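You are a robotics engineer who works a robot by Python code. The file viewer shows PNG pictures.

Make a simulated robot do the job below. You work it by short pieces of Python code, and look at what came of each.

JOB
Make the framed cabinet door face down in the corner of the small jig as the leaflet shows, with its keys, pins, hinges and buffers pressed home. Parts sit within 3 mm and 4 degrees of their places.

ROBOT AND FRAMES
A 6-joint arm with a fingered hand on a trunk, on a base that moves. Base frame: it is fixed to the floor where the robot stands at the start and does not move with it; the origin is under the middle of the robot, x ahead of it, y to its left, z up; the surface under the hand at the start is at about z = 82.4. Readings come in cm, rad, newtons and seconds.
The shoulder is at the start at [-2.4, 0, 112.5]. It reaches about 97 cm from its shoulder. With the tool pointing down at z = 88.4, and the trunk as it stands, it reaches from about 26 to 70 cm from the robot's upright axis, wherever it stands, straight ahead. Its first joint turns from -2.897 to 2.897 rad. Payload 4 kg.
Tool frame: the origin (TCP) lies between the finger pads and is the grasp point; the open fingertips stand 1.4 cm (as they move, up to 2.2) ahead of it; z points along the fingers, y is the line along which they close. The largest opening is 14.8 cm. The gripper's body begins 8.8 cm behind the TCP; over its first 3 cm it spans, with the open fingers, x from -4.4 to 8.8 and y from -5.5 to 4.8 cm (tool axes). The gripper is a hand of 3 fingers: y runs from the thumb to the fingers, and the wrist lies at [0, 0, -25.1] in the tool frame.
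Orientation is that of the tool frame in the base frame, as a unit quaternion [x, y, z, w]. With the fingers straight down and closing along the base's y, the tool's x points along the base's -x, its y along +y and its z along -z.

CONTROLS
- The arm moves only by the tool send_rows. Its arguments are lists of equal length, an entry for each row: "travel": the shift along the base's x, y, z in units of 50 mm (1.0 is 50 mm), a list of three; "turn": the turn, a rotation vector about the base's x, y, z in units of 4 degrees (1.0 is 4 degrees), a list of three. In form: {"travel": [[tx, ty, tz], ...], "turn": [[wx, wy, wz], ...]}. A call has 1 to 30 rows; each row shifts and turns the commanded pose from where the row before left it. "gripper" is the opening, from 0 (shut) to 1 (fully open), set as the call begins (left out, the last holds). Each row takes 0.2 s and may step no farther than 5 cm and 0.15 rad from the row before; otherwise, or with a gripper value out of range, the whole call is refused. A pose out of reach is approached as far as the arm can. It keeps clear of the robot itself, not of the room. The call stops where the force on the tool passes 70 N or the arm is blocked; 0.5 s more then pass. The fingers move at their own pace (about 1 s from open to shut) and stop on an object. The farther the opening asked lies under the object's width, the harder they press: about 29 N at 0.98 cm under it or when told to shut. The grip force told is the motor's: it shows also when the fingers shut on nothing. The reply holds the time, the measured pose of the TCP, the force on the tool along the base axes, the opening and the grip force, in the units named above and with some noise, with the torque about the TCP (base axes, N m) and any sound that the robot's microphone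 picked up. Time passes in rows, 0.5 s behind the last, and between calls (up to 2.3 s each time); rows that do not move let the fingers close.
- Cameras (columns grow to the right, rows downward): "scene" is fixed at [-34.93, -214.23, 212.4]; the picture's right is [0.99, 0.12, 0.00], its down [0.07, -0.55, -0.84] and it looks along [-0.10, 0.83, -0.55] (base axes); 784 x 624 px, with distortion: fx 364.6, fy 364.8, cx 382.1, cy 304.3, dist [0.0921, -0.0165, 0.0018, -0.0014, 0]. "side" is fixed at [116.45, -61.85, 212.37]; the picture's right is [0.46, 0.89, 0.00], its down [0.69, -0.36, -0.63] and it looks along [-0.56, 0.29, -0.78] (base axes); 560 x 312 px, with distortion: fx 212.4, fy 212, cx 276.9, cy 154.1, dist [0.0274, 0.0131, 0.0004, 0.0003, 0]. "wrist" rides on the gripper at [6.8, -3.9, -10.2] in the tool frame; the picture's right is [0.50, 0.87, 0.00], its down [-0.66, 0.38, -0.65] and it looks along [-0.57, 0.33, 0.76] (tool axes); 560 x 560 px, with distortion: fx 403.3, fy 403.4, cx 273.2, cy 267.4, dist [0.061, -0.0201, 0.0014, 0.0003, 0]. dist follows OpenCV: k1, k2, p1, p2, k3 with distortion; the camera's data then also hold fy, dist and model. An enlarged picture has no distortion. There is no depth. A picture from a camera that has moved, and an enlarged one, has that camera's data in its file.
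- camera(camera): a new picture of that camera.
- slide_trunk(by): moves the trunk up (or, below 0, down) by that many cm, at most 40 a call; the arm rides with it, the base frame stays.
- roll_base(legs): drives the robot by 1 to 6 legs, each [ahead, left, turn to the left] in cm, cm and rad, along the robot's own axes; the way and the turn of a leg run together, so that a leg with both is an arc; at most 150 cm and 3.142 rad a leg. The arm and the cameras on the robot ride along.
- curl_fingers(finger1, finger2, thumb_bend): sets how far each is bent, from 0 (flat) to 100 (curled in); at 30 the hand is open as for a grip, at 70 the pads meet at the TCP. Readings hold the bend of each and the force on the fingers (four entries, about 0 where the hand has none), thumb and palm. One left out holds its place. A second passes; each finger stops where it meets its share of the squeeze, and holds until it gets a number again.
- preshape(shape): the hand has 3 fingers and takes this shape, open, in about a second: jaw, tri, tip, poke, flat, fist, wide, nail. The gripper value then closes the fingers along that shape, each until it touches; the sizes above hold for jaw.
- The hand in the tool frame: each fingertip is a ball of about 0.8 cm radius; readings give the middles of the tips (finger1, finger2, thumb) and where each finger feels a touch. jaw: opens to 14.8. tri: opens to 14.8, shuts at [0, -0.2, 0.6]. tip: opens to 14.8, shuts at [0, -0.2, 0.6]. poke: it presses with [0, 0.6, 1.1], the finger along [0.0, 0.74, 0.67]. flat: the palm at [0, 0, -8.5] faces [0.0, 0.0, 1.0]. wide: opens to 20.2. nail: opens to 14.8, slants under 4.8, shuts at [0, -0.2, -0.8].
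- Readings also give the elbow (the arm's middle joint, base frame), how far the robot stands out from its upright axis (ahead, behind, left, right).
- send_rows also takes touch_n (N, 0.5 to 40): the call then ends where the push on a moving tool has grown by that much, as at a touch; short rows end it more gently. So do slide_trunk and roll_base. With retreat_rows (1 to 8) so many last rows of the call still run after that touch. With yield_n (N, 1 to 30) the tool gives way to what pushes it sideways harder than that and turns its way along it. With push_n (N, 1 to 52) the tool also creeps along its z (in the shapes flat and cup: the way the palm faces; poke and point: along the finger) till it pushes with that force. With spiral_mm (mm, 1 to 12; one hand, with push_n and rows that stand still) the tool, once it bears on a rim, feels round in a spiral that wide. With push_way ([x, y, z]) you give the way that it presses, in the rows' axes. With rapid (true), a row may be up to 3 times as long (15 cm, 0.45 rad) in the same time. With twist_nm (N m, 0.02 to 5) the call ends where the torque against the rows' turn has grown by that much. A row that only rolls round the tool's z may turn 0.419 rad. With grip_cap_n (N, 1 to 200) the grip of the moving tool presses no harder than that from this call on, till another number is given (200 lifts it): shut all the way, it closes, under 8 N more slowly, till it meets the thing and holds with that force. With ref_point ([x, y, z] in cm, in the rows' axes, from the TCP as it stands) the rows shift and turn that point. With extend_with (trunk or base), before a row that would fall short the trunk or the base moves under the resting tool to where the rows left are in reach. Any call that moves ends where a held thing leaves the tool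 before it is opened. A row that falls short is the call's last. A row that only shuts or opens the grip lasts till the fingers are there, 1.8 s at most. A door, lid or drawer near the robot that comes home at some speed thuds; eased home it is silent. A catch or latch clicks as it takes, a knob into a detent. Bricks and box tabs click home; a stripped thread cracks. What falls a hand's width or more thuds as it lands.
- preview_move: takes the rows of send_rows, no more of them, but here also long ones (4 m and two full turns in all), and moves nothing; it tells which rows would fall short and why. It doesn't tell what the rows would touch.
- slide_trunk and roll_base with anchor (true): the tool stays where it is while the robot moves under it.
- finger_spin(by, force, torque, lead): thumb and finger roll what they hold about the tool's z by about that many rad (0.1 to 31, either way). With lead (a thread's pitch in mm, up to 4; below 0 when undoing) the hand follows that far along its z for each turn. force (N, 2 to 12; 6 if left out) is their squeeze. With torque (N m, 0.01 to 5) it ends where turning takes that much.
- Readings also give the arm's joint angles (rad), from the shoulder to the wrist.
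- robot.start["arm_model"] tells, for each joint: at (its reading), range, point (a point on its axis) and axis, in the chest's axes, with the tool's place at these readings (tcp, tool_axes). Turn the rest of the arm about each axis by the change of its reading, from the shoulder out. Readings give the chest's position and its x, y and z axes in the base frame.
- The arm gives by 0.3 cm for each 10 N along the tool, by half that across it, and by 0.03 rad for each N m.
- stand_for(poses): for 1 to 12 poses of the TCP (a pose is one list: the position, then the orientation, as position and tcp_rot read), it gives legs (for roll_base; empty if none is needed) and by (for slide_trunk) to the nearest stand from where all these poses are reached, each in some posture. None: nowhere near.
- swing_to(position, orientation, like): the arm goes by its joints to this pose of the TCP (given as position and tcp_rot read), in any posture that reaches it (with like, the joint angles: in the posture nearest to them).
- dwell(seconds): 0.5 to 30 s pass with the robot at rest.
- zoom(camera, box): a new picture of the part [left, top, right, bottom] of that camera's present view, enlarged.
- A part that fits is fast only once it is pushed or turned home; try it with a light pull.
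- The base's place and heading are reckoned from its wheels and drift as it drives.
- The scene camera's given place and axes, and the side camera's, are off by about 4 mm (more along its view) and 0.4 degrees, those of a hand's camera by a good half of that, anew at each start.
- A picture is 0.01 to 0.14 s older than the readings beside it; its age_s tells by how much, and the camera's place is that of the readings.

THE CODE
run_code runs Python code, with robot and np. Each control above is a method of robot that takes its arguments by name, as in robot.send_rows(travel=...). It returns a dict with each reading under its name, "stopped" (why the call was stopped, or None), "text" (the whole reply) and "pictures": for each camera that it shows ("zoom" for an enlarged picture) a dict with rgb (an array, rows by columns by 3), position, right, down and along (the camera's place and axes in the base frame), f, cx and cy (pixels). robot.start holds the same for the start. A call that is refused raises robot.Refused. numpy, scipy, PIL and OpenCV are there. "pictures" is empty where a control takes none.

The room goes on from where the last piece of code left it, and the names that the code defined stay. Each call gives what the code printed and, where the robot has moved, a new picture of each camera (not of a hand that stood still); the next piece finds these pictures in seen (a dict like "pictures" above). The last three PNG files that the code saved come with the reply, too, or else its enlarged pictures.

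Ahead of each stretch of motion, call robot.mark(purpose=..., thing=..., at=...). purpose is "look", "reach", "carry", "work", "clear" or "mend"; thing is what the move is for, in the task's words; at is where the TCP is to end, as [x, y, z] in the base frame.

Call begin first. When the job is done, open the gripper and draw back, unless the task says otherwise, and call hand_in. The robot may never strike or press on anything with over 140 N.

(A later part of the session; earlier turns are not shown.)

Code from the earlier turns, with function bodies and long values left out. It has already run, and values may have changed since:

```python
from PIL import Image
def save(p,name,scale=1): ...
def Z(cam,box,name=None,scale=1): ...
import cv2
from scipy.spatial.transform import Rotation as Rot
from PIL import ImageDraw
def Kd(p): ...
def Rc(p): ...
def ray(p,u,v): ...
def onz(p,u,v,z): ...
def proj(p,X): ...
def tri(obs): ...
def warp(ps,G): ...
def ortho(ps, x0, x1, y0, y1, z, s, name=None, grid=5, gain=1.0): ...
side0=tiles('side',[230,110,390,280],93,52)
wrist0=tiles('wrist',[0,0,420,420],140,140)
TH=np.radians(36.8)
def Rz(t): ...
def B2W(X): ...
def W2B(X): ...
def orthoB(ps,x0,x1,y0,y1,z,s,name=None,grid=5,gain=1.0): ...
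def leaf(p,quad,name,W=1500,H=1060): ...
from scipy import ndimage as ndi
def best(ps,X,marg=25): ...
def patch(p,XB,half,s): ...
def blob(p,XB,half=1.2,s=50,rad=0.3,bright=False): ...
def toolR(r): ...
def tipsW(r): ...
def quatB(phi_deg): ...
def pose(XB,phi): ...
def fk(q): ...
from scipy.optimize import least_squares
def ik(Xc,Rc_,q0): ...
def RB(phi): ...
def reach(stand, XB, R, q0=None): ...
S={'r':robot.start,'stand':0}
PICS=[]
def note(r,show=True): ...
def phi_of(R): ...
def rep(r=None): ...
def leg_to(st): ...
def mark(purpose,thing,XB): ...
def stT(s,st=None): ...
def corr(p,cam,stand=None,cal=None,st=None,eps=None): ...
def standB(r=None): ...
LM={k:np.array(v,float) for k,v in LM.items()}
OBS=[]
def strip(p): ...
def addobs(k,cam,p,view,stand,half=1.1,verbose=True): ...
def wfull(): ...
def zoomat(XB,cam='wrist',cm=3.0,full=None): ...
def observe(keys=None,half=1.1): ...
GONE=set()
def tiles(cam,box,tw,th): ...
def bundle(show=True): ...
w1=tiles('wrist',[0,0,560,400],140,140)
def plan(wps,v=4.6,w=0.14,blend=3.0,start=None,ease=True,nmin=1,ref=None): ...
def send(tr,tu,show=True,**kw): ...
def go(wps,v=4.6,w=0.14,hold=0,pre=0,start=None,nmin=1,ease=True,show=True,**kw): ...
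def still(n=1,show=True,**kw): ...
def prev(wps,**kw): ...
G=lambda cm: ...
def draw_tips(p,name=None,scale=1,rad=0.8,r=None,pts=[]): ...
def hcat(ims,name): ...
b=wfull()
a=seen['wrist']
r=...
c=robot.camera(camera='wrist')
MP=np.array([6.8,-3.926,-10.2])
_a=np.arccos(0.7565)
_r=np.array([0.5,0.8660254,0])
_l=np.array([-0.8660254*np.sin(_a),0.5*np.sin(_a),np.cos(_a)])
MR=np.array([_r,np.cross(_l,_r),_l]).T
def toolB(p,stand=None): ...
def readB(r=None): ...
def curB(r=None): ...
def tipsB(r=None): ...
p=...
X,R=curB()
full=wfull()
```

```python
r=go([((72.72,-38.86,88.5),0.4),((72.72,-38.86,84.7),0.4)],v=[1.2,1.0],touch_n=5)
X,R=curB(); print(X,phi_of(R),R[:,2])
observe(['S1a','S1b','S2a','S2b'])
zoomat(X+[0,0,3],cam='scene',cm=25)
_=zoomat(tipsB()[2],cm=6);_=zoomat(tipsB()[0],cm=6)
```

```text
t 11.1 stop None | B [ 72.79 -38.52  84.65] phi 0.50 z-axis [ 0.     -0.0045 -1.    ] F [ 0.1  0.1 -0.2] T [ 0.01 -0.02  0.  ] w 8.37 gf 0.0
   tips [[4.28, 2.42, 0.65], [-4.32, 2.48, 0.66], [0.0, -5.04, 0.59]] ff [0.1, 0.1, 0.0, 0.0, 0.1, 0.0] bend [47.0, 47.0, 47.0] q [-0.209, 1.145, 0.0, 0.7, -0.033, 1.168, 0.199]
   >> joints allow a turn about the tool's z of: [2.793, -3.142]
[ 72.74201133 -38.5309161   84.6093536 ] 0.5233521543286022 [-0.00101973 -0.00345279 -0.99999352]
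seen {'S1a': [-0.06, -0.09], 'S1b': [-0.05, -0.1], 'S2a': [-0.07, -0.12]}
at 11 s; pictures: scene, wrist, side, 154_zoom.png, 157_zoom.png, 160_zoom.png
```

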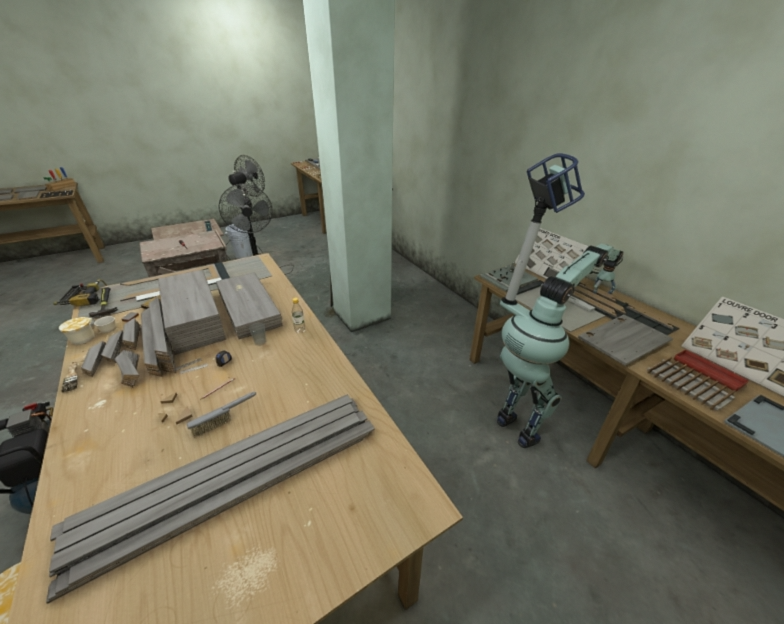

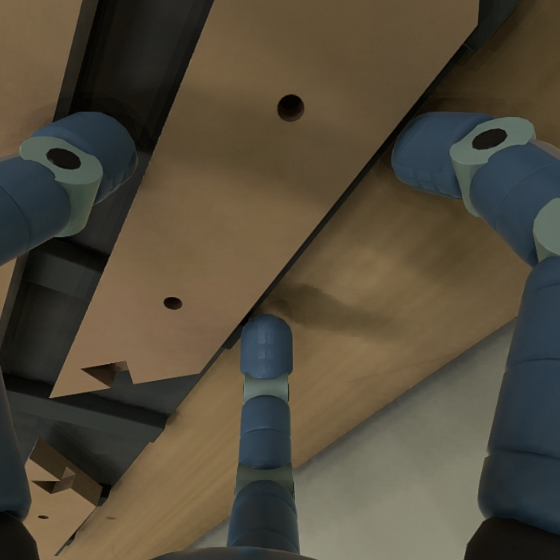

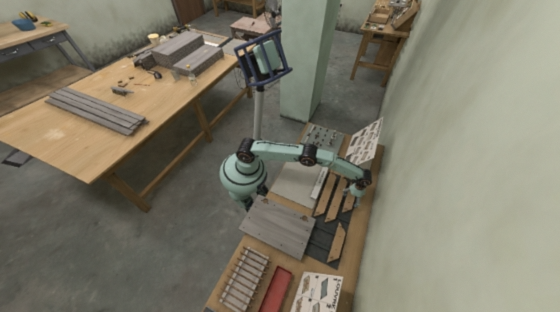

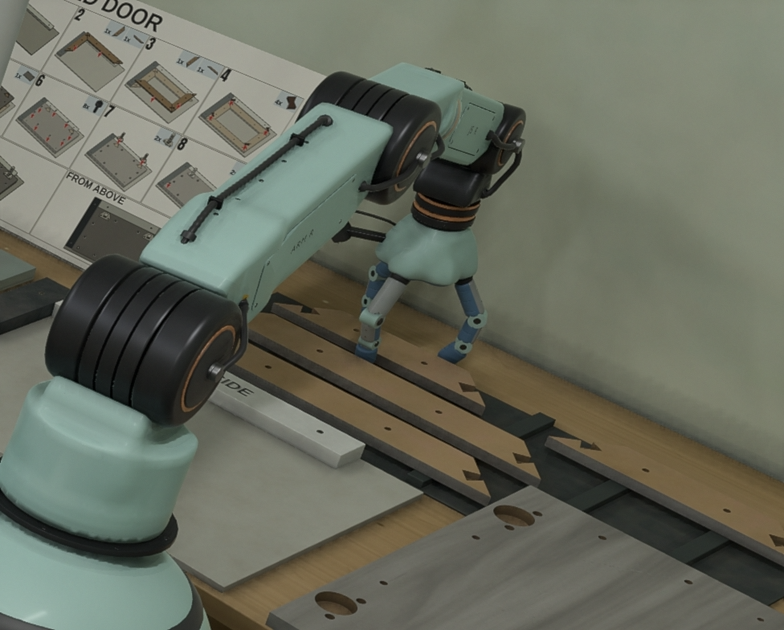

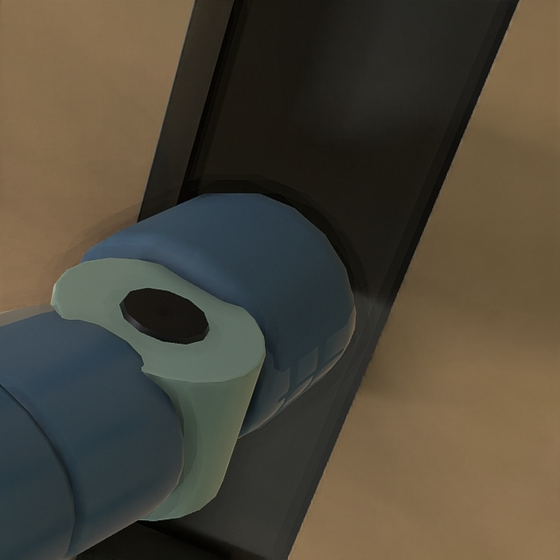

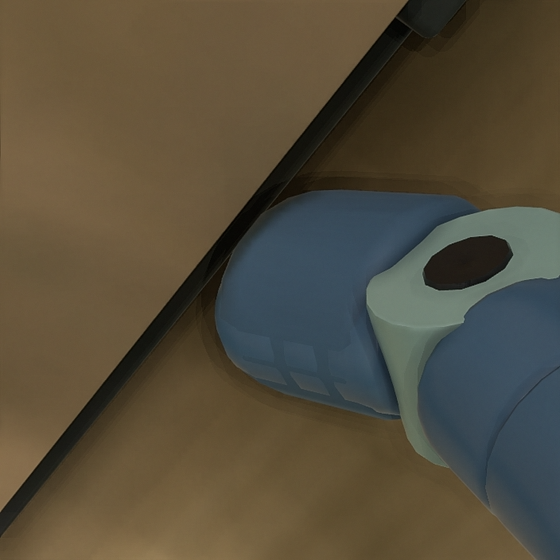

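```python
bundle()
S['cmd']=None
def o2t(X,R):  # odometry (world axes) -> true bench
    Rs,ts=stT(S['stand']); return W2B(Rs@X+ts),Rz(TH).T@Rs@R
def t2o(X,R):
    Rs,ts=stT(S['stand']); return Rs.T@(B2W(X)-ts),Rs.T@Rz(TH)@R
def cmdB(): return curB() if S['cmd'] is None else o2t(*S['cmd'])
def send(tr,tu,show=True,**kw):
    if 'push_way' in kw: kw['push_way']=(stT(S['stand'])[0].T@Rz(TH)@np.array(kw['push_way'],float)).tolist()
    r=None
    for i in range(0,len(tr),30):
        X,R=t2o(*cmdB())
        r=robot.send_rows(travel=tr[i:i+30],turn=tu[i:i+30],**kw); S['r']=r
        for a,b in zip(tr[i:i+30],tu[i:i+30]): X=X+5*np.array(a); R=Rot.from_rotvec(np.radians(4)*np.array(b)).as_matrix()@R
        S['cmd']=(X,R)
        if r['stopped'] or any(k in kw for k in ('push_n','yield_n','ref_point','extend_with')): S['cmd']=None
        if show: rep(r)
        if r['stopped']: break
    return r
SKIP=('time_s','position','tcp_rot','force','ft_torque','grip_width','gripper_force','shape','bend','finger forces','fingertips','joint angles','elbow','trunk travel left (down, up)','robot x, y, heading','stands out','chest position','chest axes',"joints allow a turn about the tool's z of")
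def rep(r=None):
    r=r or S['r']; X,R=curB(); e=''
    if S['cmd'] is not None:
        Xc,Rc_=cmdB(); e=' err %s %s'%((X-Xc).round(2),(Rot.from_matrix(R@Rc_.T).as_rotvec()*1000).round(1))
    print('t',r['time_s'],'stop',r['stopped'],'| B',X.round(2),'phi %.2f'%phi_of(R),'zax',R[:,2].round(3),e,'F',W2B(r['force']).round(1),'T',W2B(r['ft_torque']).round(2),'w',r['grip_width'],'gf',r['gripper_force'])
    print('   tips',r['fingertips'],'ff',r['finger forces'],'bend',r['bend'],'q',r['joint angles'])
    for l in r['text'].split('\n'):
        if l.split(':')[0] not in SKIP: print('   >>',l)
def go(wps,v=4.6,w=0.14,hold=0,pre=0,start=None,nmin=1,ease=True,show=True,**kw):
    tr,tu=plan(wps,v,w,start=start or cmdB(),nmin=nmin,ease=ease); z=[[0.,0,0]]
    return send(z*pre+tr+z*hold,z*pre+tu+z*hold,show=show,**kw)
def prev(wps,**kw):
    tr,tu=plan(wps,start=cmdB(),**kw); print(len(tr),'rows',robot.preview_move(travel=tr[:30],turn=tu[:30])['text'])
r=still(1,gripper=0.0,grip_cap_n=18)
GONE|={'S1a','S1b'}
def holeat(XB,rad=0.32,half=1.1,full=None):
    p=zoomat(XB,cm=half*3.2,full=full)
    if p is None: return None
    pc=corr(p,'wrist'); b=blob(pc,np.array(XB,float),half=half,rad=rad)
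    if b is None or b[2]<10 or abs(b[1]/2-rad)>0.08: return None
    return b[0],b[1],(pc,)+tuple(proj(pc,B2W(b[0])))
for k in ('S1a','S1b'):
    h=holeat(LM[k]); print(k,LM[k].round(2),h and (h[0].round(2),round(h[1],3)))
Image.fromarray(wfull()['rgb']).save('a.png')
```

```text
rms 0.31 bad []
wrist cal [ 2.368e-01  3.132e-01  3.420e-01  7.000e-04  3.000e-04 -2.600e-03] sd [0.0876 0.1654 0.188  0.0007 0.0016 0.0018]
stand [ 0.2802 -0.0158 -0.0023]
last view eps [-0.0017  0.0456 -0.0105 -0.0001 -0.0001  0.0002]
t 12.4 stop None | B [ 72.75 -38.49  84.62] phi 0.51 zax [-0.001 -0.003 -1.   ]  err [0.   0.01 0.01] [ 0.1 -0.1 -0.3] F [ 0.2 -0.  -0.1] T [ 0.    0.02 -0.01] w 6.78 gf 15.3
   tips [[3.33, 1.95, 0.63], [-3.64, 2.12, 0.53], [0.02, -4.32, 0.6]] ff [1.7, 0.3, 0.0, 0.0, 1.9, 0.0] bend [53.0, 51.0, 51.0] q [-0.209, 1.145, 0.0, 0.7, -0.033, 1.168, 0.201]
   >> mean force: [-0.24, -0.24, 0.08]
   >> touch: [[3.37, 1.43, 0.59], [-3.76, 1.45, 0.59], [0.0, -3.69, 0.59]]
S1a [ 71.38 -34.84  84.6 ] (array([ 71.58, -34.92,  84.6 ]), np.float64(0.64))
S1b [ 71.45 -42.84  84.59] (array([ 71.68, -42.96,  84.59]), np.float64(0.664))
at 12 s; pictures: scene, wrist, side, a.png
```

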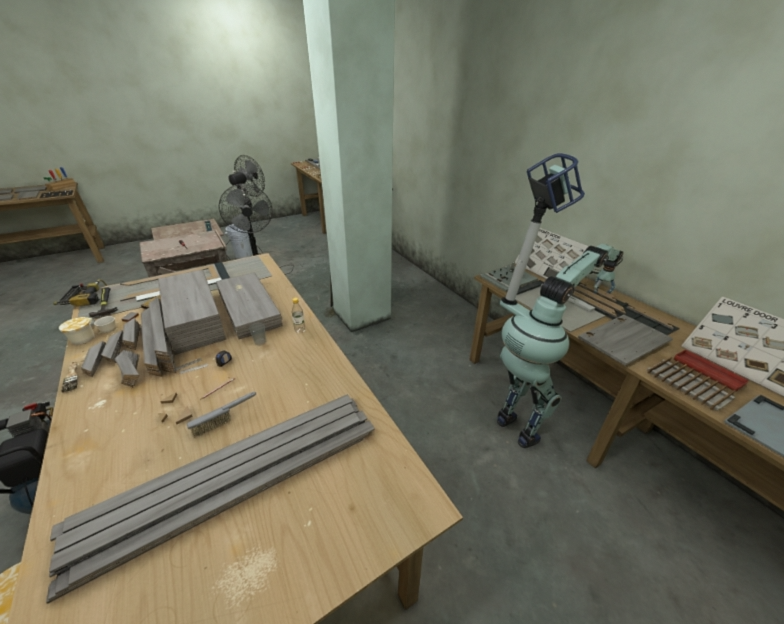

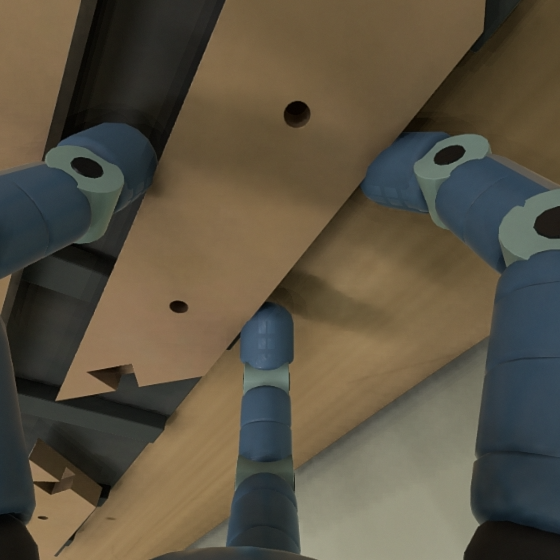

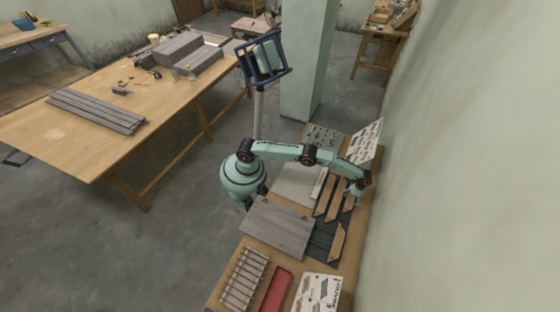

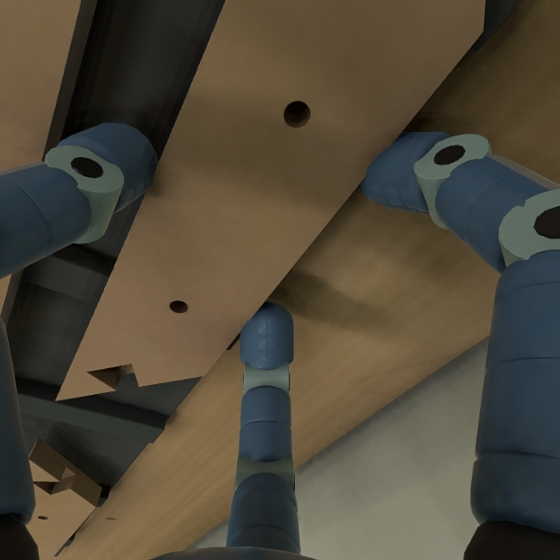

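```python
w0c=[corr(p,'wrist',0) for p in wrist0]+[corr(robot.start['pictures']['wrist'],'wrist',0)][:0]
sdc=[corr(p,'side') for p in side0]
zf=LM['f1'][2]; print(zf,LM['f1'],LM['f2'])
orthoB([corr(robot.start['pictures']['wrist'],'wrist',0)]+w0c,18,54,-60,-8,zf,28,'a.png',grid=2)
_=orthoB(sdc,18,54,-60,-8,zf,28,'b.png',grid=2,gain=1.3)
```

```text
84.8098988193099 [ 49.21118437 -18.98589371  84.80989882] [ 49.39051985 -45.99912102  84.81119898]
at 12 s; pictures: a.png, b.png
```

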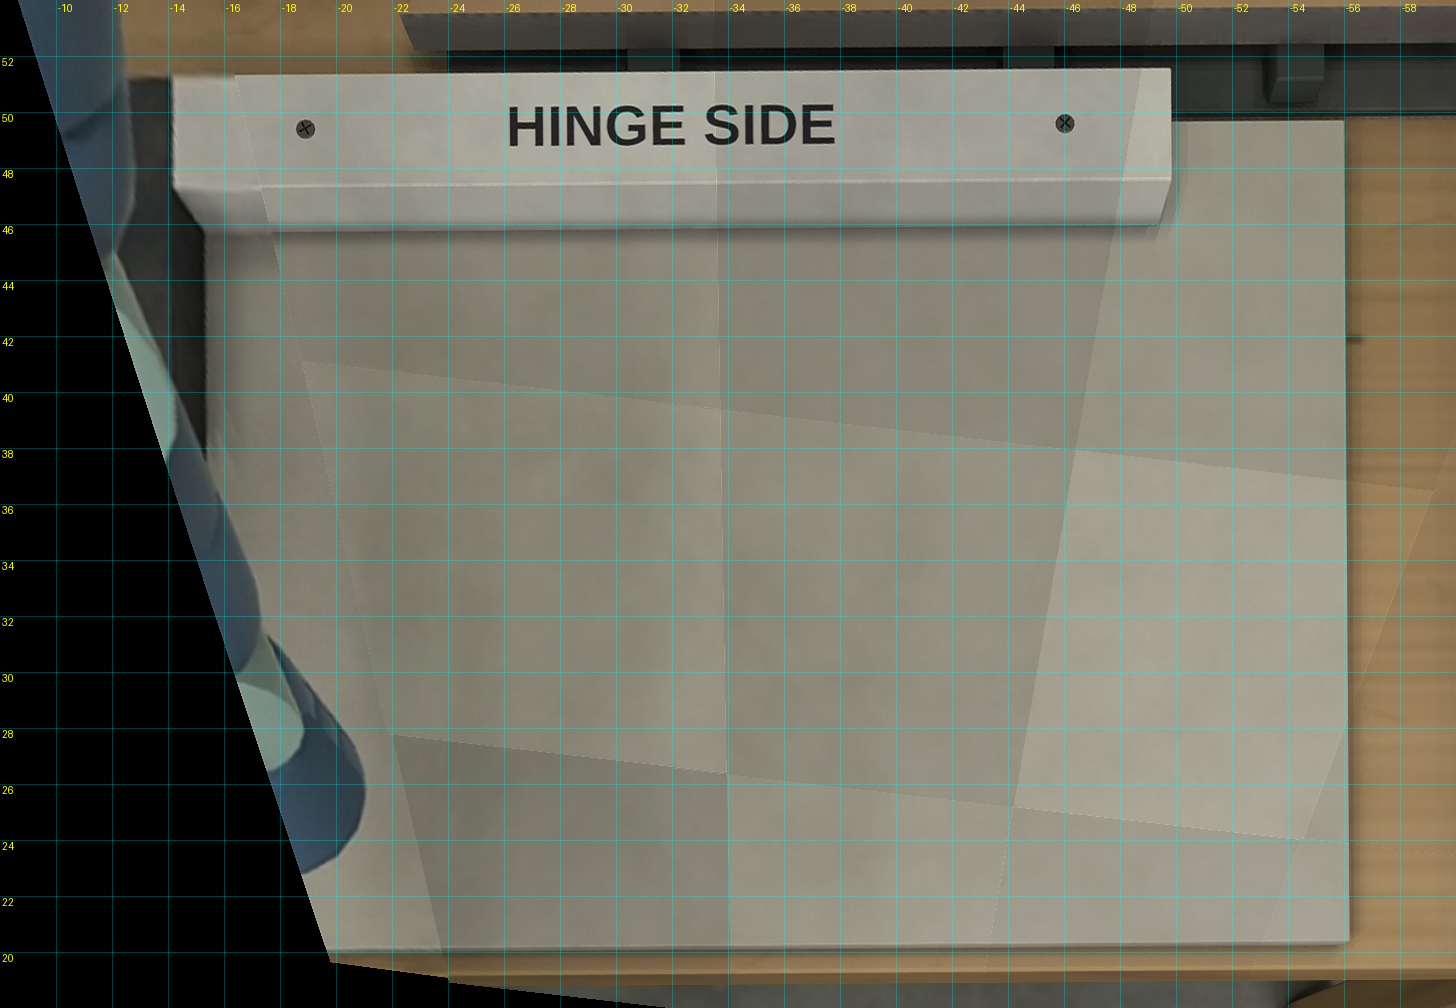

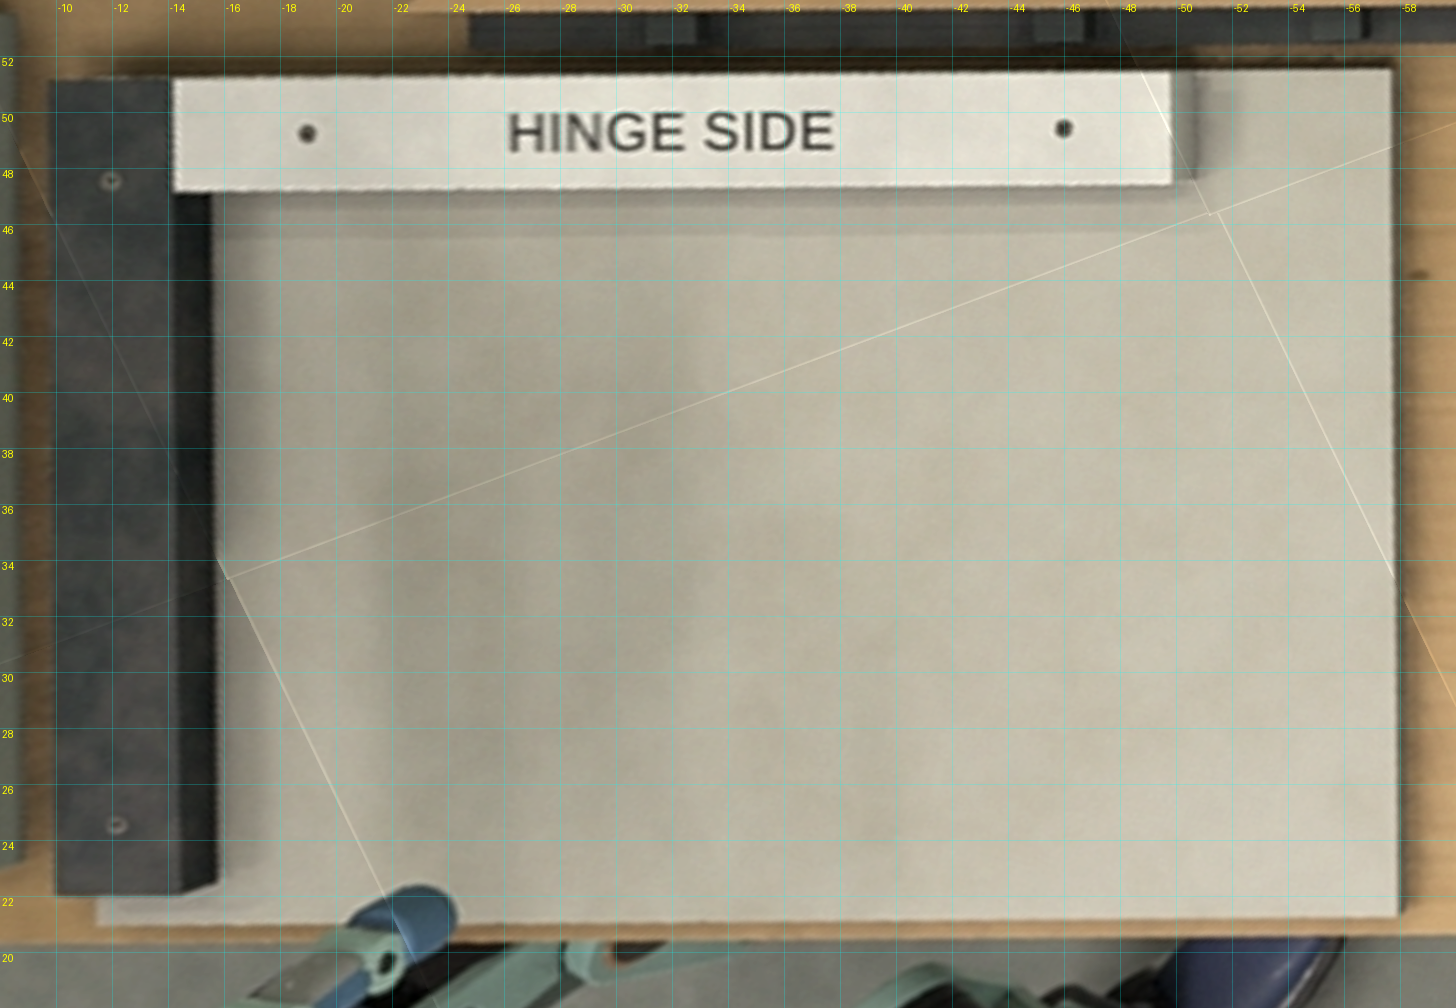

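```python
def jig():
    d=LM['f1']-LM['f2']; a=np.arctan2(d[1],d[0])-np.pi/2
    return LM['f1']+Rz(a)@np.array([-2.0,4.8,0]),a
def J2B(u,v,z):
    o,a=jig(); X=o+Rz(a)@np.array([-u,-v,0]); X[2]=z; return X
def B2J(X):
    o,a=jig(); d=Rz(a).T@(np.array(X)-o); return np.array([-d[0],-d[1],X[2]])
def JA(): return np.degrees(jig()[1])
def inhand(a,b):
    # holes a,b -> centre and axis (b->a) in the tool frame
    X,R=curB(); c=(np.array(a)+b)/2; d=np.array(a)-b
    return R.T@(c-X),R.T@d/np.linalg.norm(d)
def tool_for(H,cB,ang):
    # tool pose (straight down) that puts the held centre at cB and its axis at bench angle ang
    d0=RB(0)@H[1]; phi=ang-np.degrees(np.arctan2(d0[1],d0[0])); R=RB(phi)
    return np.array(cB)-R@H[0],phi
H=inhand(holeat(LM['S1a'])[0],holeat(LM['S1b'])[0]); print(H,jig())
ZF=84.2
Xp,ph=tool_for(H,J2B(12.58+1.2,2.53+2.9,ZF+2.0),JA()); print(Xp,ph)
X,R=cmdB()
mark('carry','short frame rail',Xp-[0,0,2])
r=go([(X+[0,0,1.2],R)],v=0.6,grip_cap_n=200,gripper=0.0,pre=1)
full=wfull(); Xn,Rn=curB()
for s in (1,-1):
    P=Xn+Rn@(H[0]+4*s*H[1]); h=holeat(P,full=full); print(P.round(2),h and (h[0].round(2),round(h[1],3)))
```

```text
(array([-0.43424934, -1.12489235,  0.02669872]), array([ 0.99998785, -0.00295574, -0.00394461])) (array([ 47.17936289, -14.19927679,  84.80989882]), np.float64(0.006638704919557092))
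[ 33.87410375 -20.84392323  86.22669872] -89.7889830903155
t 13.7 stop None | B [ 72.76 -38.46  86.05] phi 0.64 zax [ 0.001 -0.003 -1.   ]  err [0.02 0.04 0.24] [ 0.5 -2.   1.9] F [ 0.3 -0.2 -0.5] T [ 0.01 -0.02 -0.02] w 5.4 gf 29.0
   tips [[0.91, 1.86, -0.02], [-0.97, 1.69, -0.06], [-0.02, -4.34, 0.58]] ff [18.4, 17.6, 0.1, 0.0, 35.9, 0.0] bend [68.0, 67.0, 51.0] q [-0.209, 1.124, 0.0, 0.707, -0.033, 1.182, 0.199]
   >> touch: [[0.75, 1.37, 0.23], [-0.85, 1.22, 0.4], [-0.03, -3.88, 0.52]]
[ 71.58 -34.91  86.03] (array([ 71.59, -35.05,  86.03]), np.float64(0.666))
[ 71.7  -42.91  86.02] (array([ 71.5 , -43.13,  86.02]), np.float64(0.672))
at 14 s; pictures: scene, wrist, side, 174_zoom.png, 180_zoom.png, 181_zoom.png
```

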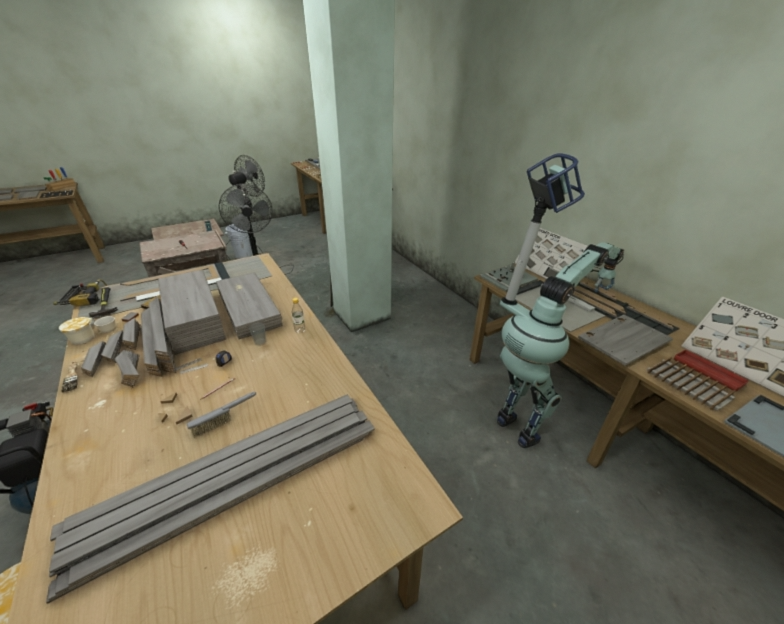

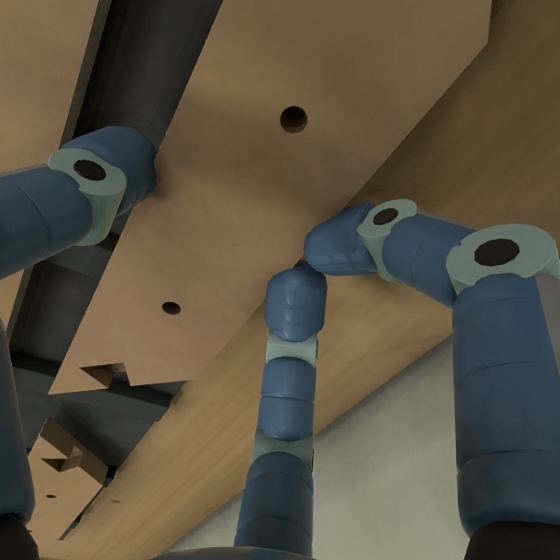

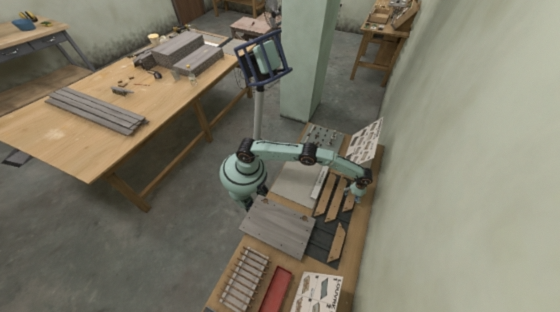

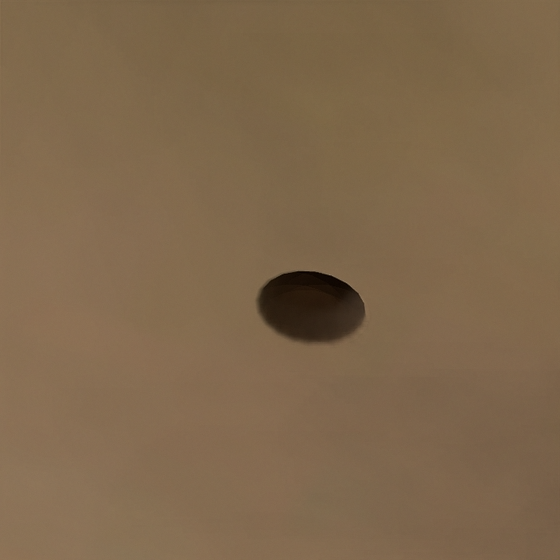

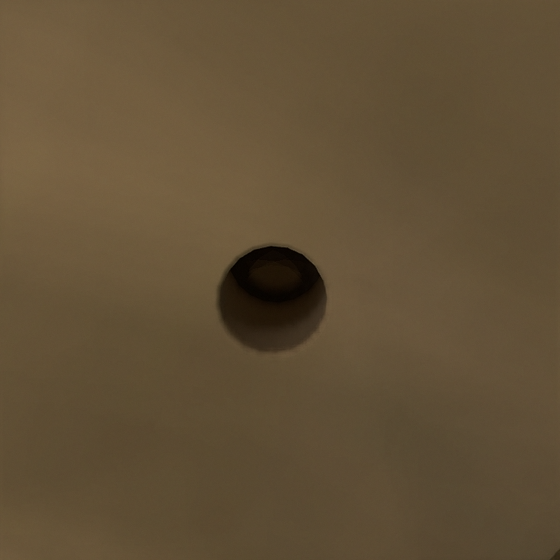

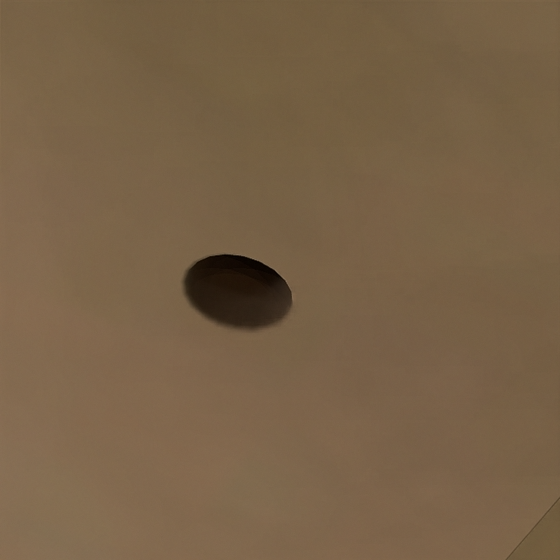

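```python
import time
def member_model(Lh,hs,w=5.06,g=0.0):
    # top face: s along, t across (outer long edge at t=-w/2); Lh = s of the mitre on the centre line
    h=w/2; n=0.565/np.sqrt(2); e=1.03/np.sqrt(2); d=1.585/np.sqrt(2)
    R=[(Lh+h,-h),(Lh+n,-n),(Lh-d+e,-d-e),(Lh-d-e,-d+e),(Lh-n,n),(Lh-h,h)]
    poly=R+[(-s,t) for s,t in R[::-1]]
    P=[];N=[]
    for i in range(len(poly)):
        a=np.array(poly[i]);b=np.array(poly[(i+1)%len(poly)]); L=np.linalg.norm(b-a); t=(b-a)/L
        for f in np.arange(0.2,L-0.15,0.25 if L<3.5 else 0.6): P.append(a+f*t); N.append([t[1],-t[0]])
    for s in (hs,-hs):
        for t in np.linspace(0,2*np.pi,14,endpoint=False): P.append([s+0.32*np.cos(t),0.32*np.sin(t)]); N.append([-np.cos(t),-np.sin(t)])
    return np.c_[np.array(P),np.zeros(len(P))],np.c_[np.array(N),np.zeros(len(P))]
def finger_mask(rgb):
    f=rgb.astype(int); m=(f[...,2]>f[...,0]+8)&(f[...,2]>f[...,1]+2)|((f[...,1]>f[...,0]+14))
    return ndi.binary_dilation(ndi.binary_opening(m,iterations=1),iterations=5)
def prep(ps,cam='wrist',stand=None):
    out=[]
    for p in ps:
        q=corr(p,cam,stand); q['f32']=cv2.GaussianBlur(p['rgb'].astype(np.float32),(0,0),0.8); q['mask']=finger_mask(p['rgb']) if cam=='wrist' else np.zeros(p['rgb'].shape[:2],bool); out.append(q)
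    return out
def edge_search(ps,PB,NB,rng,thr=4,chan=None):
    # for each model point: offset (cm along NB) of the strongest colour edge near it
    ts=np.linspace(-rng,rng,41); G=B2W(PB[:,None,:]+ts[None,:,None]*NB[:,None,:]); out=[None]*len(PB); bestd=np.full(len(PB),-1.)
    for p in ps:
        uv=proj(p,G).astype(np.float32); h,w=p['rgb'].shape[:2]
        d=np.minimum(np.minimum(uv[...,0],w-1-uv[...,0]),np.minimum(uv[...,1],h-1-uv[...,1])).min(1)
        idx=np.where((d>2)&(d>bestd))[0]
        if len(idx)==0: continue
        V=cv2.remap(p['f32'],uv[idx,:,0],uv[idx,:,1],cv2.INTER_LINEAR); M=cv2.remap(p['mask'].astype(np.uint8),uv[idx,:,0],uv[idx,:,1],cv2.INTER_NEAREST)
        for j,i in enumerate(idx):
            bestd[i]=d[i]; out[i]=None
            if M[j].any(): continue
            px=np.linalg.norm(uv[i,-1]-uv[i,0])/40
            dv=np.gradient(ndi.gaussian_filter1d(V[j],max(0.6,0.7/px),axis=0,mode='nearest'),axis=0)
            g=np.linalg.norm(dv,axis=1) if chan is None else np.maximum(dv@np.array(chan),0)
            gw=g*np.exp(-0.5*(ts/rng/0.8)**2); k=gw[1:-1].argmax()+1
            if g[k]*max(1,1/px)<thr or g[k]<g[k-1] or g[k]<g[k+1]: continue
            o=0.5*(g[k-1]-g[k+1])/(g[k-1]-2*g[k]+g[k+1]-1e-9); t=ts[k]+o*(ts[1]-ts[0])
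            out[i]=(p,proj(p,B2W(PB[i]+t*NB[i])),t)
    return out
def fit_pose(ps,model,X,R,dof=(0,1,5),rngs=(0.4,0.2,0.1,0.06),prior=None,chan=None,thr=2.5,name=None,verbose=True):
    P,N=model; X=np.array(X,float); dof=list(dof); X00,R00=X.copy(),R.copy()
    for rng in rngs:
        PB=X+P@R.T; NB=N@R.T; E=edge_search(ps,PB,NB,rng,thr,chan); idx=[i for i,e in enumerate(E) if e is not None]
        if len(idx)<6: print('few edges',len(idx)); return X,R,None
        o=np.array([W2B(E[i][0]['position']) for i in idx]); Q=np.array([PB[i]+E[i][2]*NB[i] for i in idx]); TB=np.cross(R[:,2],NB[idx]) if len(model)==2 else None
        m=np.cross(Q-o,TB); m/=np.linalg.norm(m,axis=1,keepdims=True)
        def ap(x):
            d=np.zeros(6); d[dof]=x; return X+d[:3],Rot.from_rotvec(d[3:]).as_matrix()@R
        def res(x):
            Xn,Rn=ap(x); e=((Xn+P[idx]@Rn.T-o)*m).sum(1)/max(0.008,rng/8)
            if prior is not None: e=np.r_[e,(np.r_[Xn-X00,Rot.from_matrix(Rn@R00.T).as_rotvec()]/np.array(prior))[dof]]
            return e
        s=least_squares(res,np.zeros(len(dof)),loss='cauchy'); X,R=ap(s.x); e=res(s.x)[:len(idx)]*max(0.008,rng/8)
    info=dict(n=len(idx),inl=int((abs(e)<0.025).sum()),med=float(np.median(abs(e))),sd=np.sqrt(np.diag(np.linalg.pinv(s.jac.T@s.jac))),e=e,idx=idx)
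    if verbose: print('fit n',info['n'],'inl',info['inl'],'med %.3f'%info['med'],'X',X.round(3),'yaw %.2f'%np.degrees(np.arctan2(R[1,0],R[0,0])),'normal',R[:,2].round(4))
    return X,R,info
def overlay(p,pts,name=None,scale=1,col=(255,0,0),cam='wrist',done=False):
    pc=p if done else corr(p,cam); im=Image.fromarray(p['rgb']).resize((int(p['rgb'].shape[1]*scale),int(p['rgb'].shape[0]*scale)),Image.LANCZOS); d=ImageDraw.Draw(im)
    for u,v in (proj(pc,B2W(pts))+0.5)*scale-0.5: d.ellipse([u-1,v-1,u+1,v+1],fill=col)
    if name: im.save(name)
    return np.array(im)
def mosaic(n=3,box=(0,0,560,520)):
    t=int(560/n*1.08); return prep(tiles('wrist',box,t,t))
t0=time.time(); ms=mosaic(); print(len(ms),time.time()-t0)
MS=member_model(9.96,4.0)
def Ryaw(a): return Rz(np.radians(a))
Xo,Ro,inf=fit_pose(ms,MS,[71.55,-39.05,86.05],Ryaw(-90.5),dof=range(6),rngs=(0.5,0.3,0.15,0.08,0.06))
print(inf['sd'])
_=overlay(wfull(),Xo+MS[0]@Ro.T,'a.png',2)
```

```text
12 7.817175626754761
fit n 78 inl 78 med 0.002 X [ 71.484 -38.937  86.31 ] yaw -90.47 normal [-0.0605 -0.0204  0.998 ]
[0.00187515 0.00635434 0.00698455 0.00070622 0.00231063 0.00029733]
at 14 s; pictures: a.png
```

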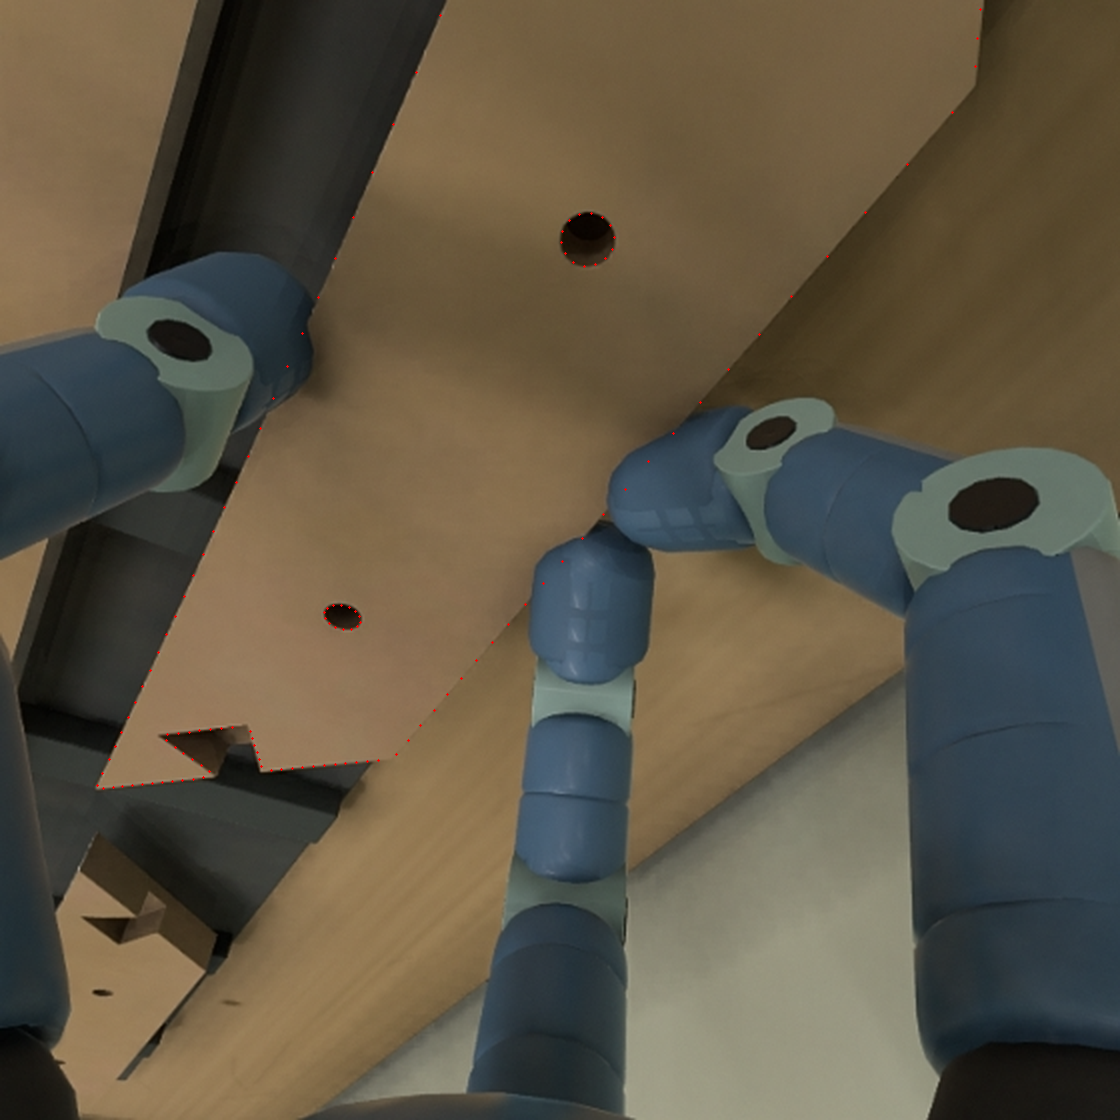

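```python
def hold(Xo,Ro):
    X,R=curB(); return R.T@(Xo-X),R.T@Ro
def toolfor(H,Xt,Rt):
    R=Rt@H[1].T; return np.array(Xt)-R@H[0],R
def held(H):
    X,R=curB(); return X+R@H[0],R@H[1]
H=hold(Xo,Ro); print(H)
Xp,Rp=toolfor(H,J2B(12.58+1.5,2.53+3.0,ZF+2.0),Ryaw(JA()-180)); print(Xp,phi_of(Rp))
X,R=cmdB()
wps=[(X+[-1,0,4],R),(Xp+[4,-2,4],Rp),(Xp,Rp)]
prev(wps,v=[3,4.6,2.5])
r=go(wps,v=[3,4.6,2.5])
observe(['f1','f2','L1a','L2a','L1b','L2b'])
ms=mosaic(); Xo,Ro,inf=fit_pose(ms,MS,*held(H),dof=range(6),rngs=(0.5,0.3,0.15,0.08,0.06)); print(B2J(Xo),hold(Xo,Ro))
_=overlay(wfull(),Xo+MS[0]@Ro.T,'a.png',2)
```

```text
(array([-0.46010845, -1.28190715, -0.25574153]), array([[-0.99952947, -0.02068636, -0.02264747],
       [-0.0193029 ,  0.99803038, -0.05968882],
       [ 0.02383761, -0.05922357, -0.99796009]]))
[ 33.62324424 -21.07414108  85.85784434] -88.51161089257761
17 rows every row is in reach
fingertips at the last pose, as now bent (base frame): [[41.3, 2.4, 85.8], [39.7, 1.3, 85.9], [36.7, 6.6, 85.6]]
t 17.6 stop None | B [ 33.87 -21.21  85.95] phi -88.45 zax [-0.022  0.055 -0.998]  err [ 0.25 -0.14  0.09] [-3.9 -2.3  1. ] F [ 0.2  0.3 -0.8] T [-0.03 -0.03  0.03] w 5.5 gf 28.9
   tips [[0.93, 1.5, -0.04], [-1.12, 1.49, -0.02], [-0.06, -4.5, 0.62]] ff [20.2, 20.2, 0.0, 0.0, 39.5, 0.0] bend [68.0, 67.0, 50.0] q [-0.778, 0.522, 0.0, 2.1, -0.096, 0.407, 2.395]
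   >> touch: [[0.92, 1.13, 0.42], [-0.98, 1.1, 0.4], [-0.01, -4.1, 0.53]]
seen {}
fit n 75 inl 75 med 0.003 X [ 33.4   -19.752  86.244] yaw -179.37 normal [-0.001  -0.0087  1.    ]
[13.81593096  5.46115156 86.24409808] (array([-0.43762823, -1.48867456, -0.20382591]), array([[-0.99961754, -0.01705917, -0.02176568],
       [-0.01602016,  0.99876409, -0.04704921],
       [ 0.02254141, -0.04668252, -0.9986554 ]]))
at 18 s; pictures: scene, wrist, side, a.png
```

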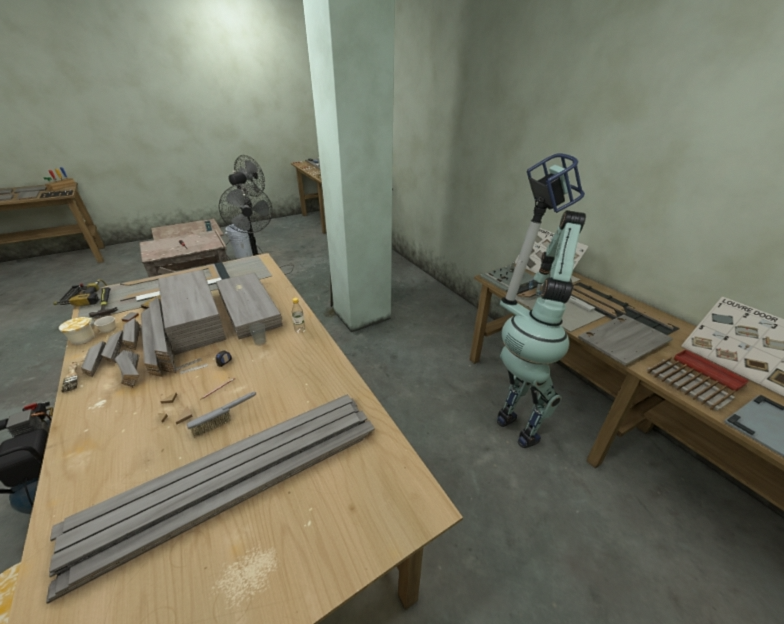

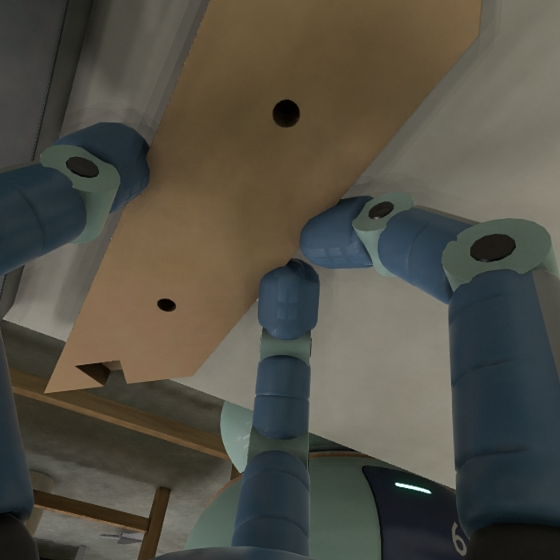

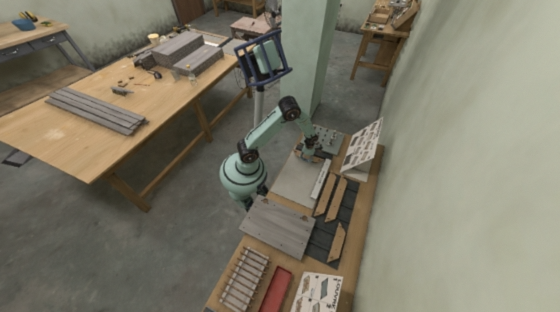

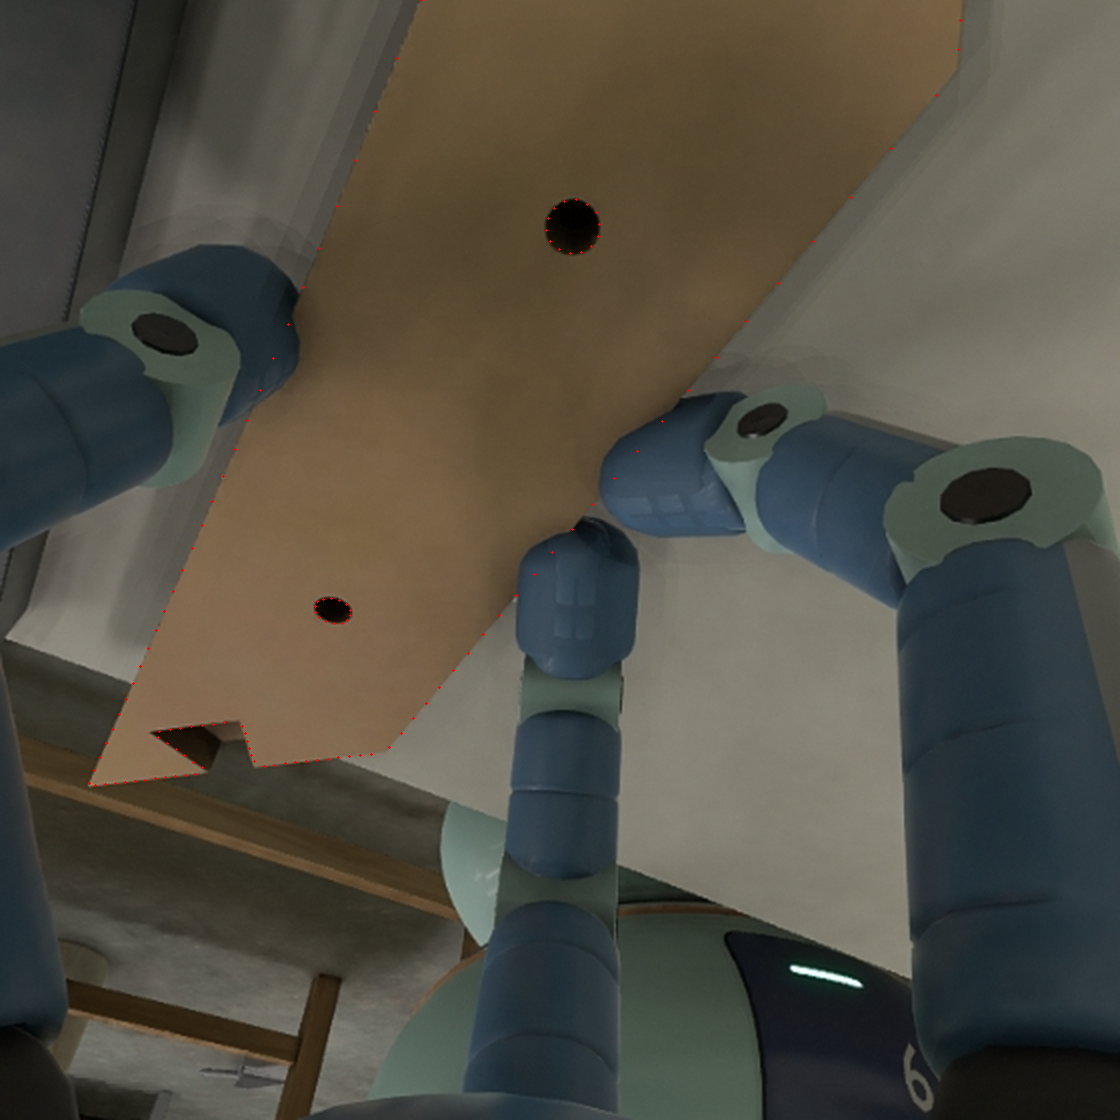

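```python
H=hold(Xo,Ro)
X,R=cmdB()
r=go([(X+[0,0,-1.4],R),(X+[0,0,-2.7],R)],v=[0.5,0.2],touch_n=3,ease=False)
ms=mosaic(); Xo,Ro,inf=fit_pose(ms,MS,*held(H),dof=range(6),rngs=(0.3,0.15,0.08,0.06)); print(B2J(Xo),hold(Xo,Ro))
_=overlay(wfull(),Xo+MS[0]@Ro.T,'a.png',1.5)
```

```text
t 19.7 stop stopped in row 8: the force on the tool changed by as much as was asked; the commanded pose now lies on the row's line, as far along as the tool got | B [ 33.87 -21.12  83.98] phi -88.39 zax [-0.024  0.055 -0.998]  F [ 0.6 -0.1 -0.6] T [-0.02 -0.01 -0.02] w 5.57 gf 29.5
   tips [[1.02, 1.51, 0.03], [-1.12, 1.49, -0.02], [-0.06, -4.5, 0.62]] ff [20.0, 19.0, 0.1, 0.0, 38.3, 0.0] bend [68.0, 67.0, 50.0] q [-0.78, 0.569, 0.0, 2.094, -0.105, 0.365, 2.403]
   >> touch: [[1.0, 1.0, 0.38], [-1.03, 1.01, 0.46], [-0.01, -4.12, 0.58]]
   >> stopped in row 8: the force on the tool changed by as much as was asked; the commanded pose now lies on the row's line, as far along as the tool got
fit n 73 inl 73 med 0.003 X [ 33.4   -19.622  84.281] yaw -179.12 normal [ 0.0013 -0.0115  0.9999]
[13.81536891  5.33150466 84.28128627] (array([-0.43441532, -1.52352084, -0.20526369]), array([[-0.99967243, -0.01389668, -0.02149126],
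       [-0.01293151,  0.99892946, -0.04441484],
       [ 0.02208549, -0.04412237, -0.99878197]]))
at 20 s; pictures: scene, wrist, side, a.png
```

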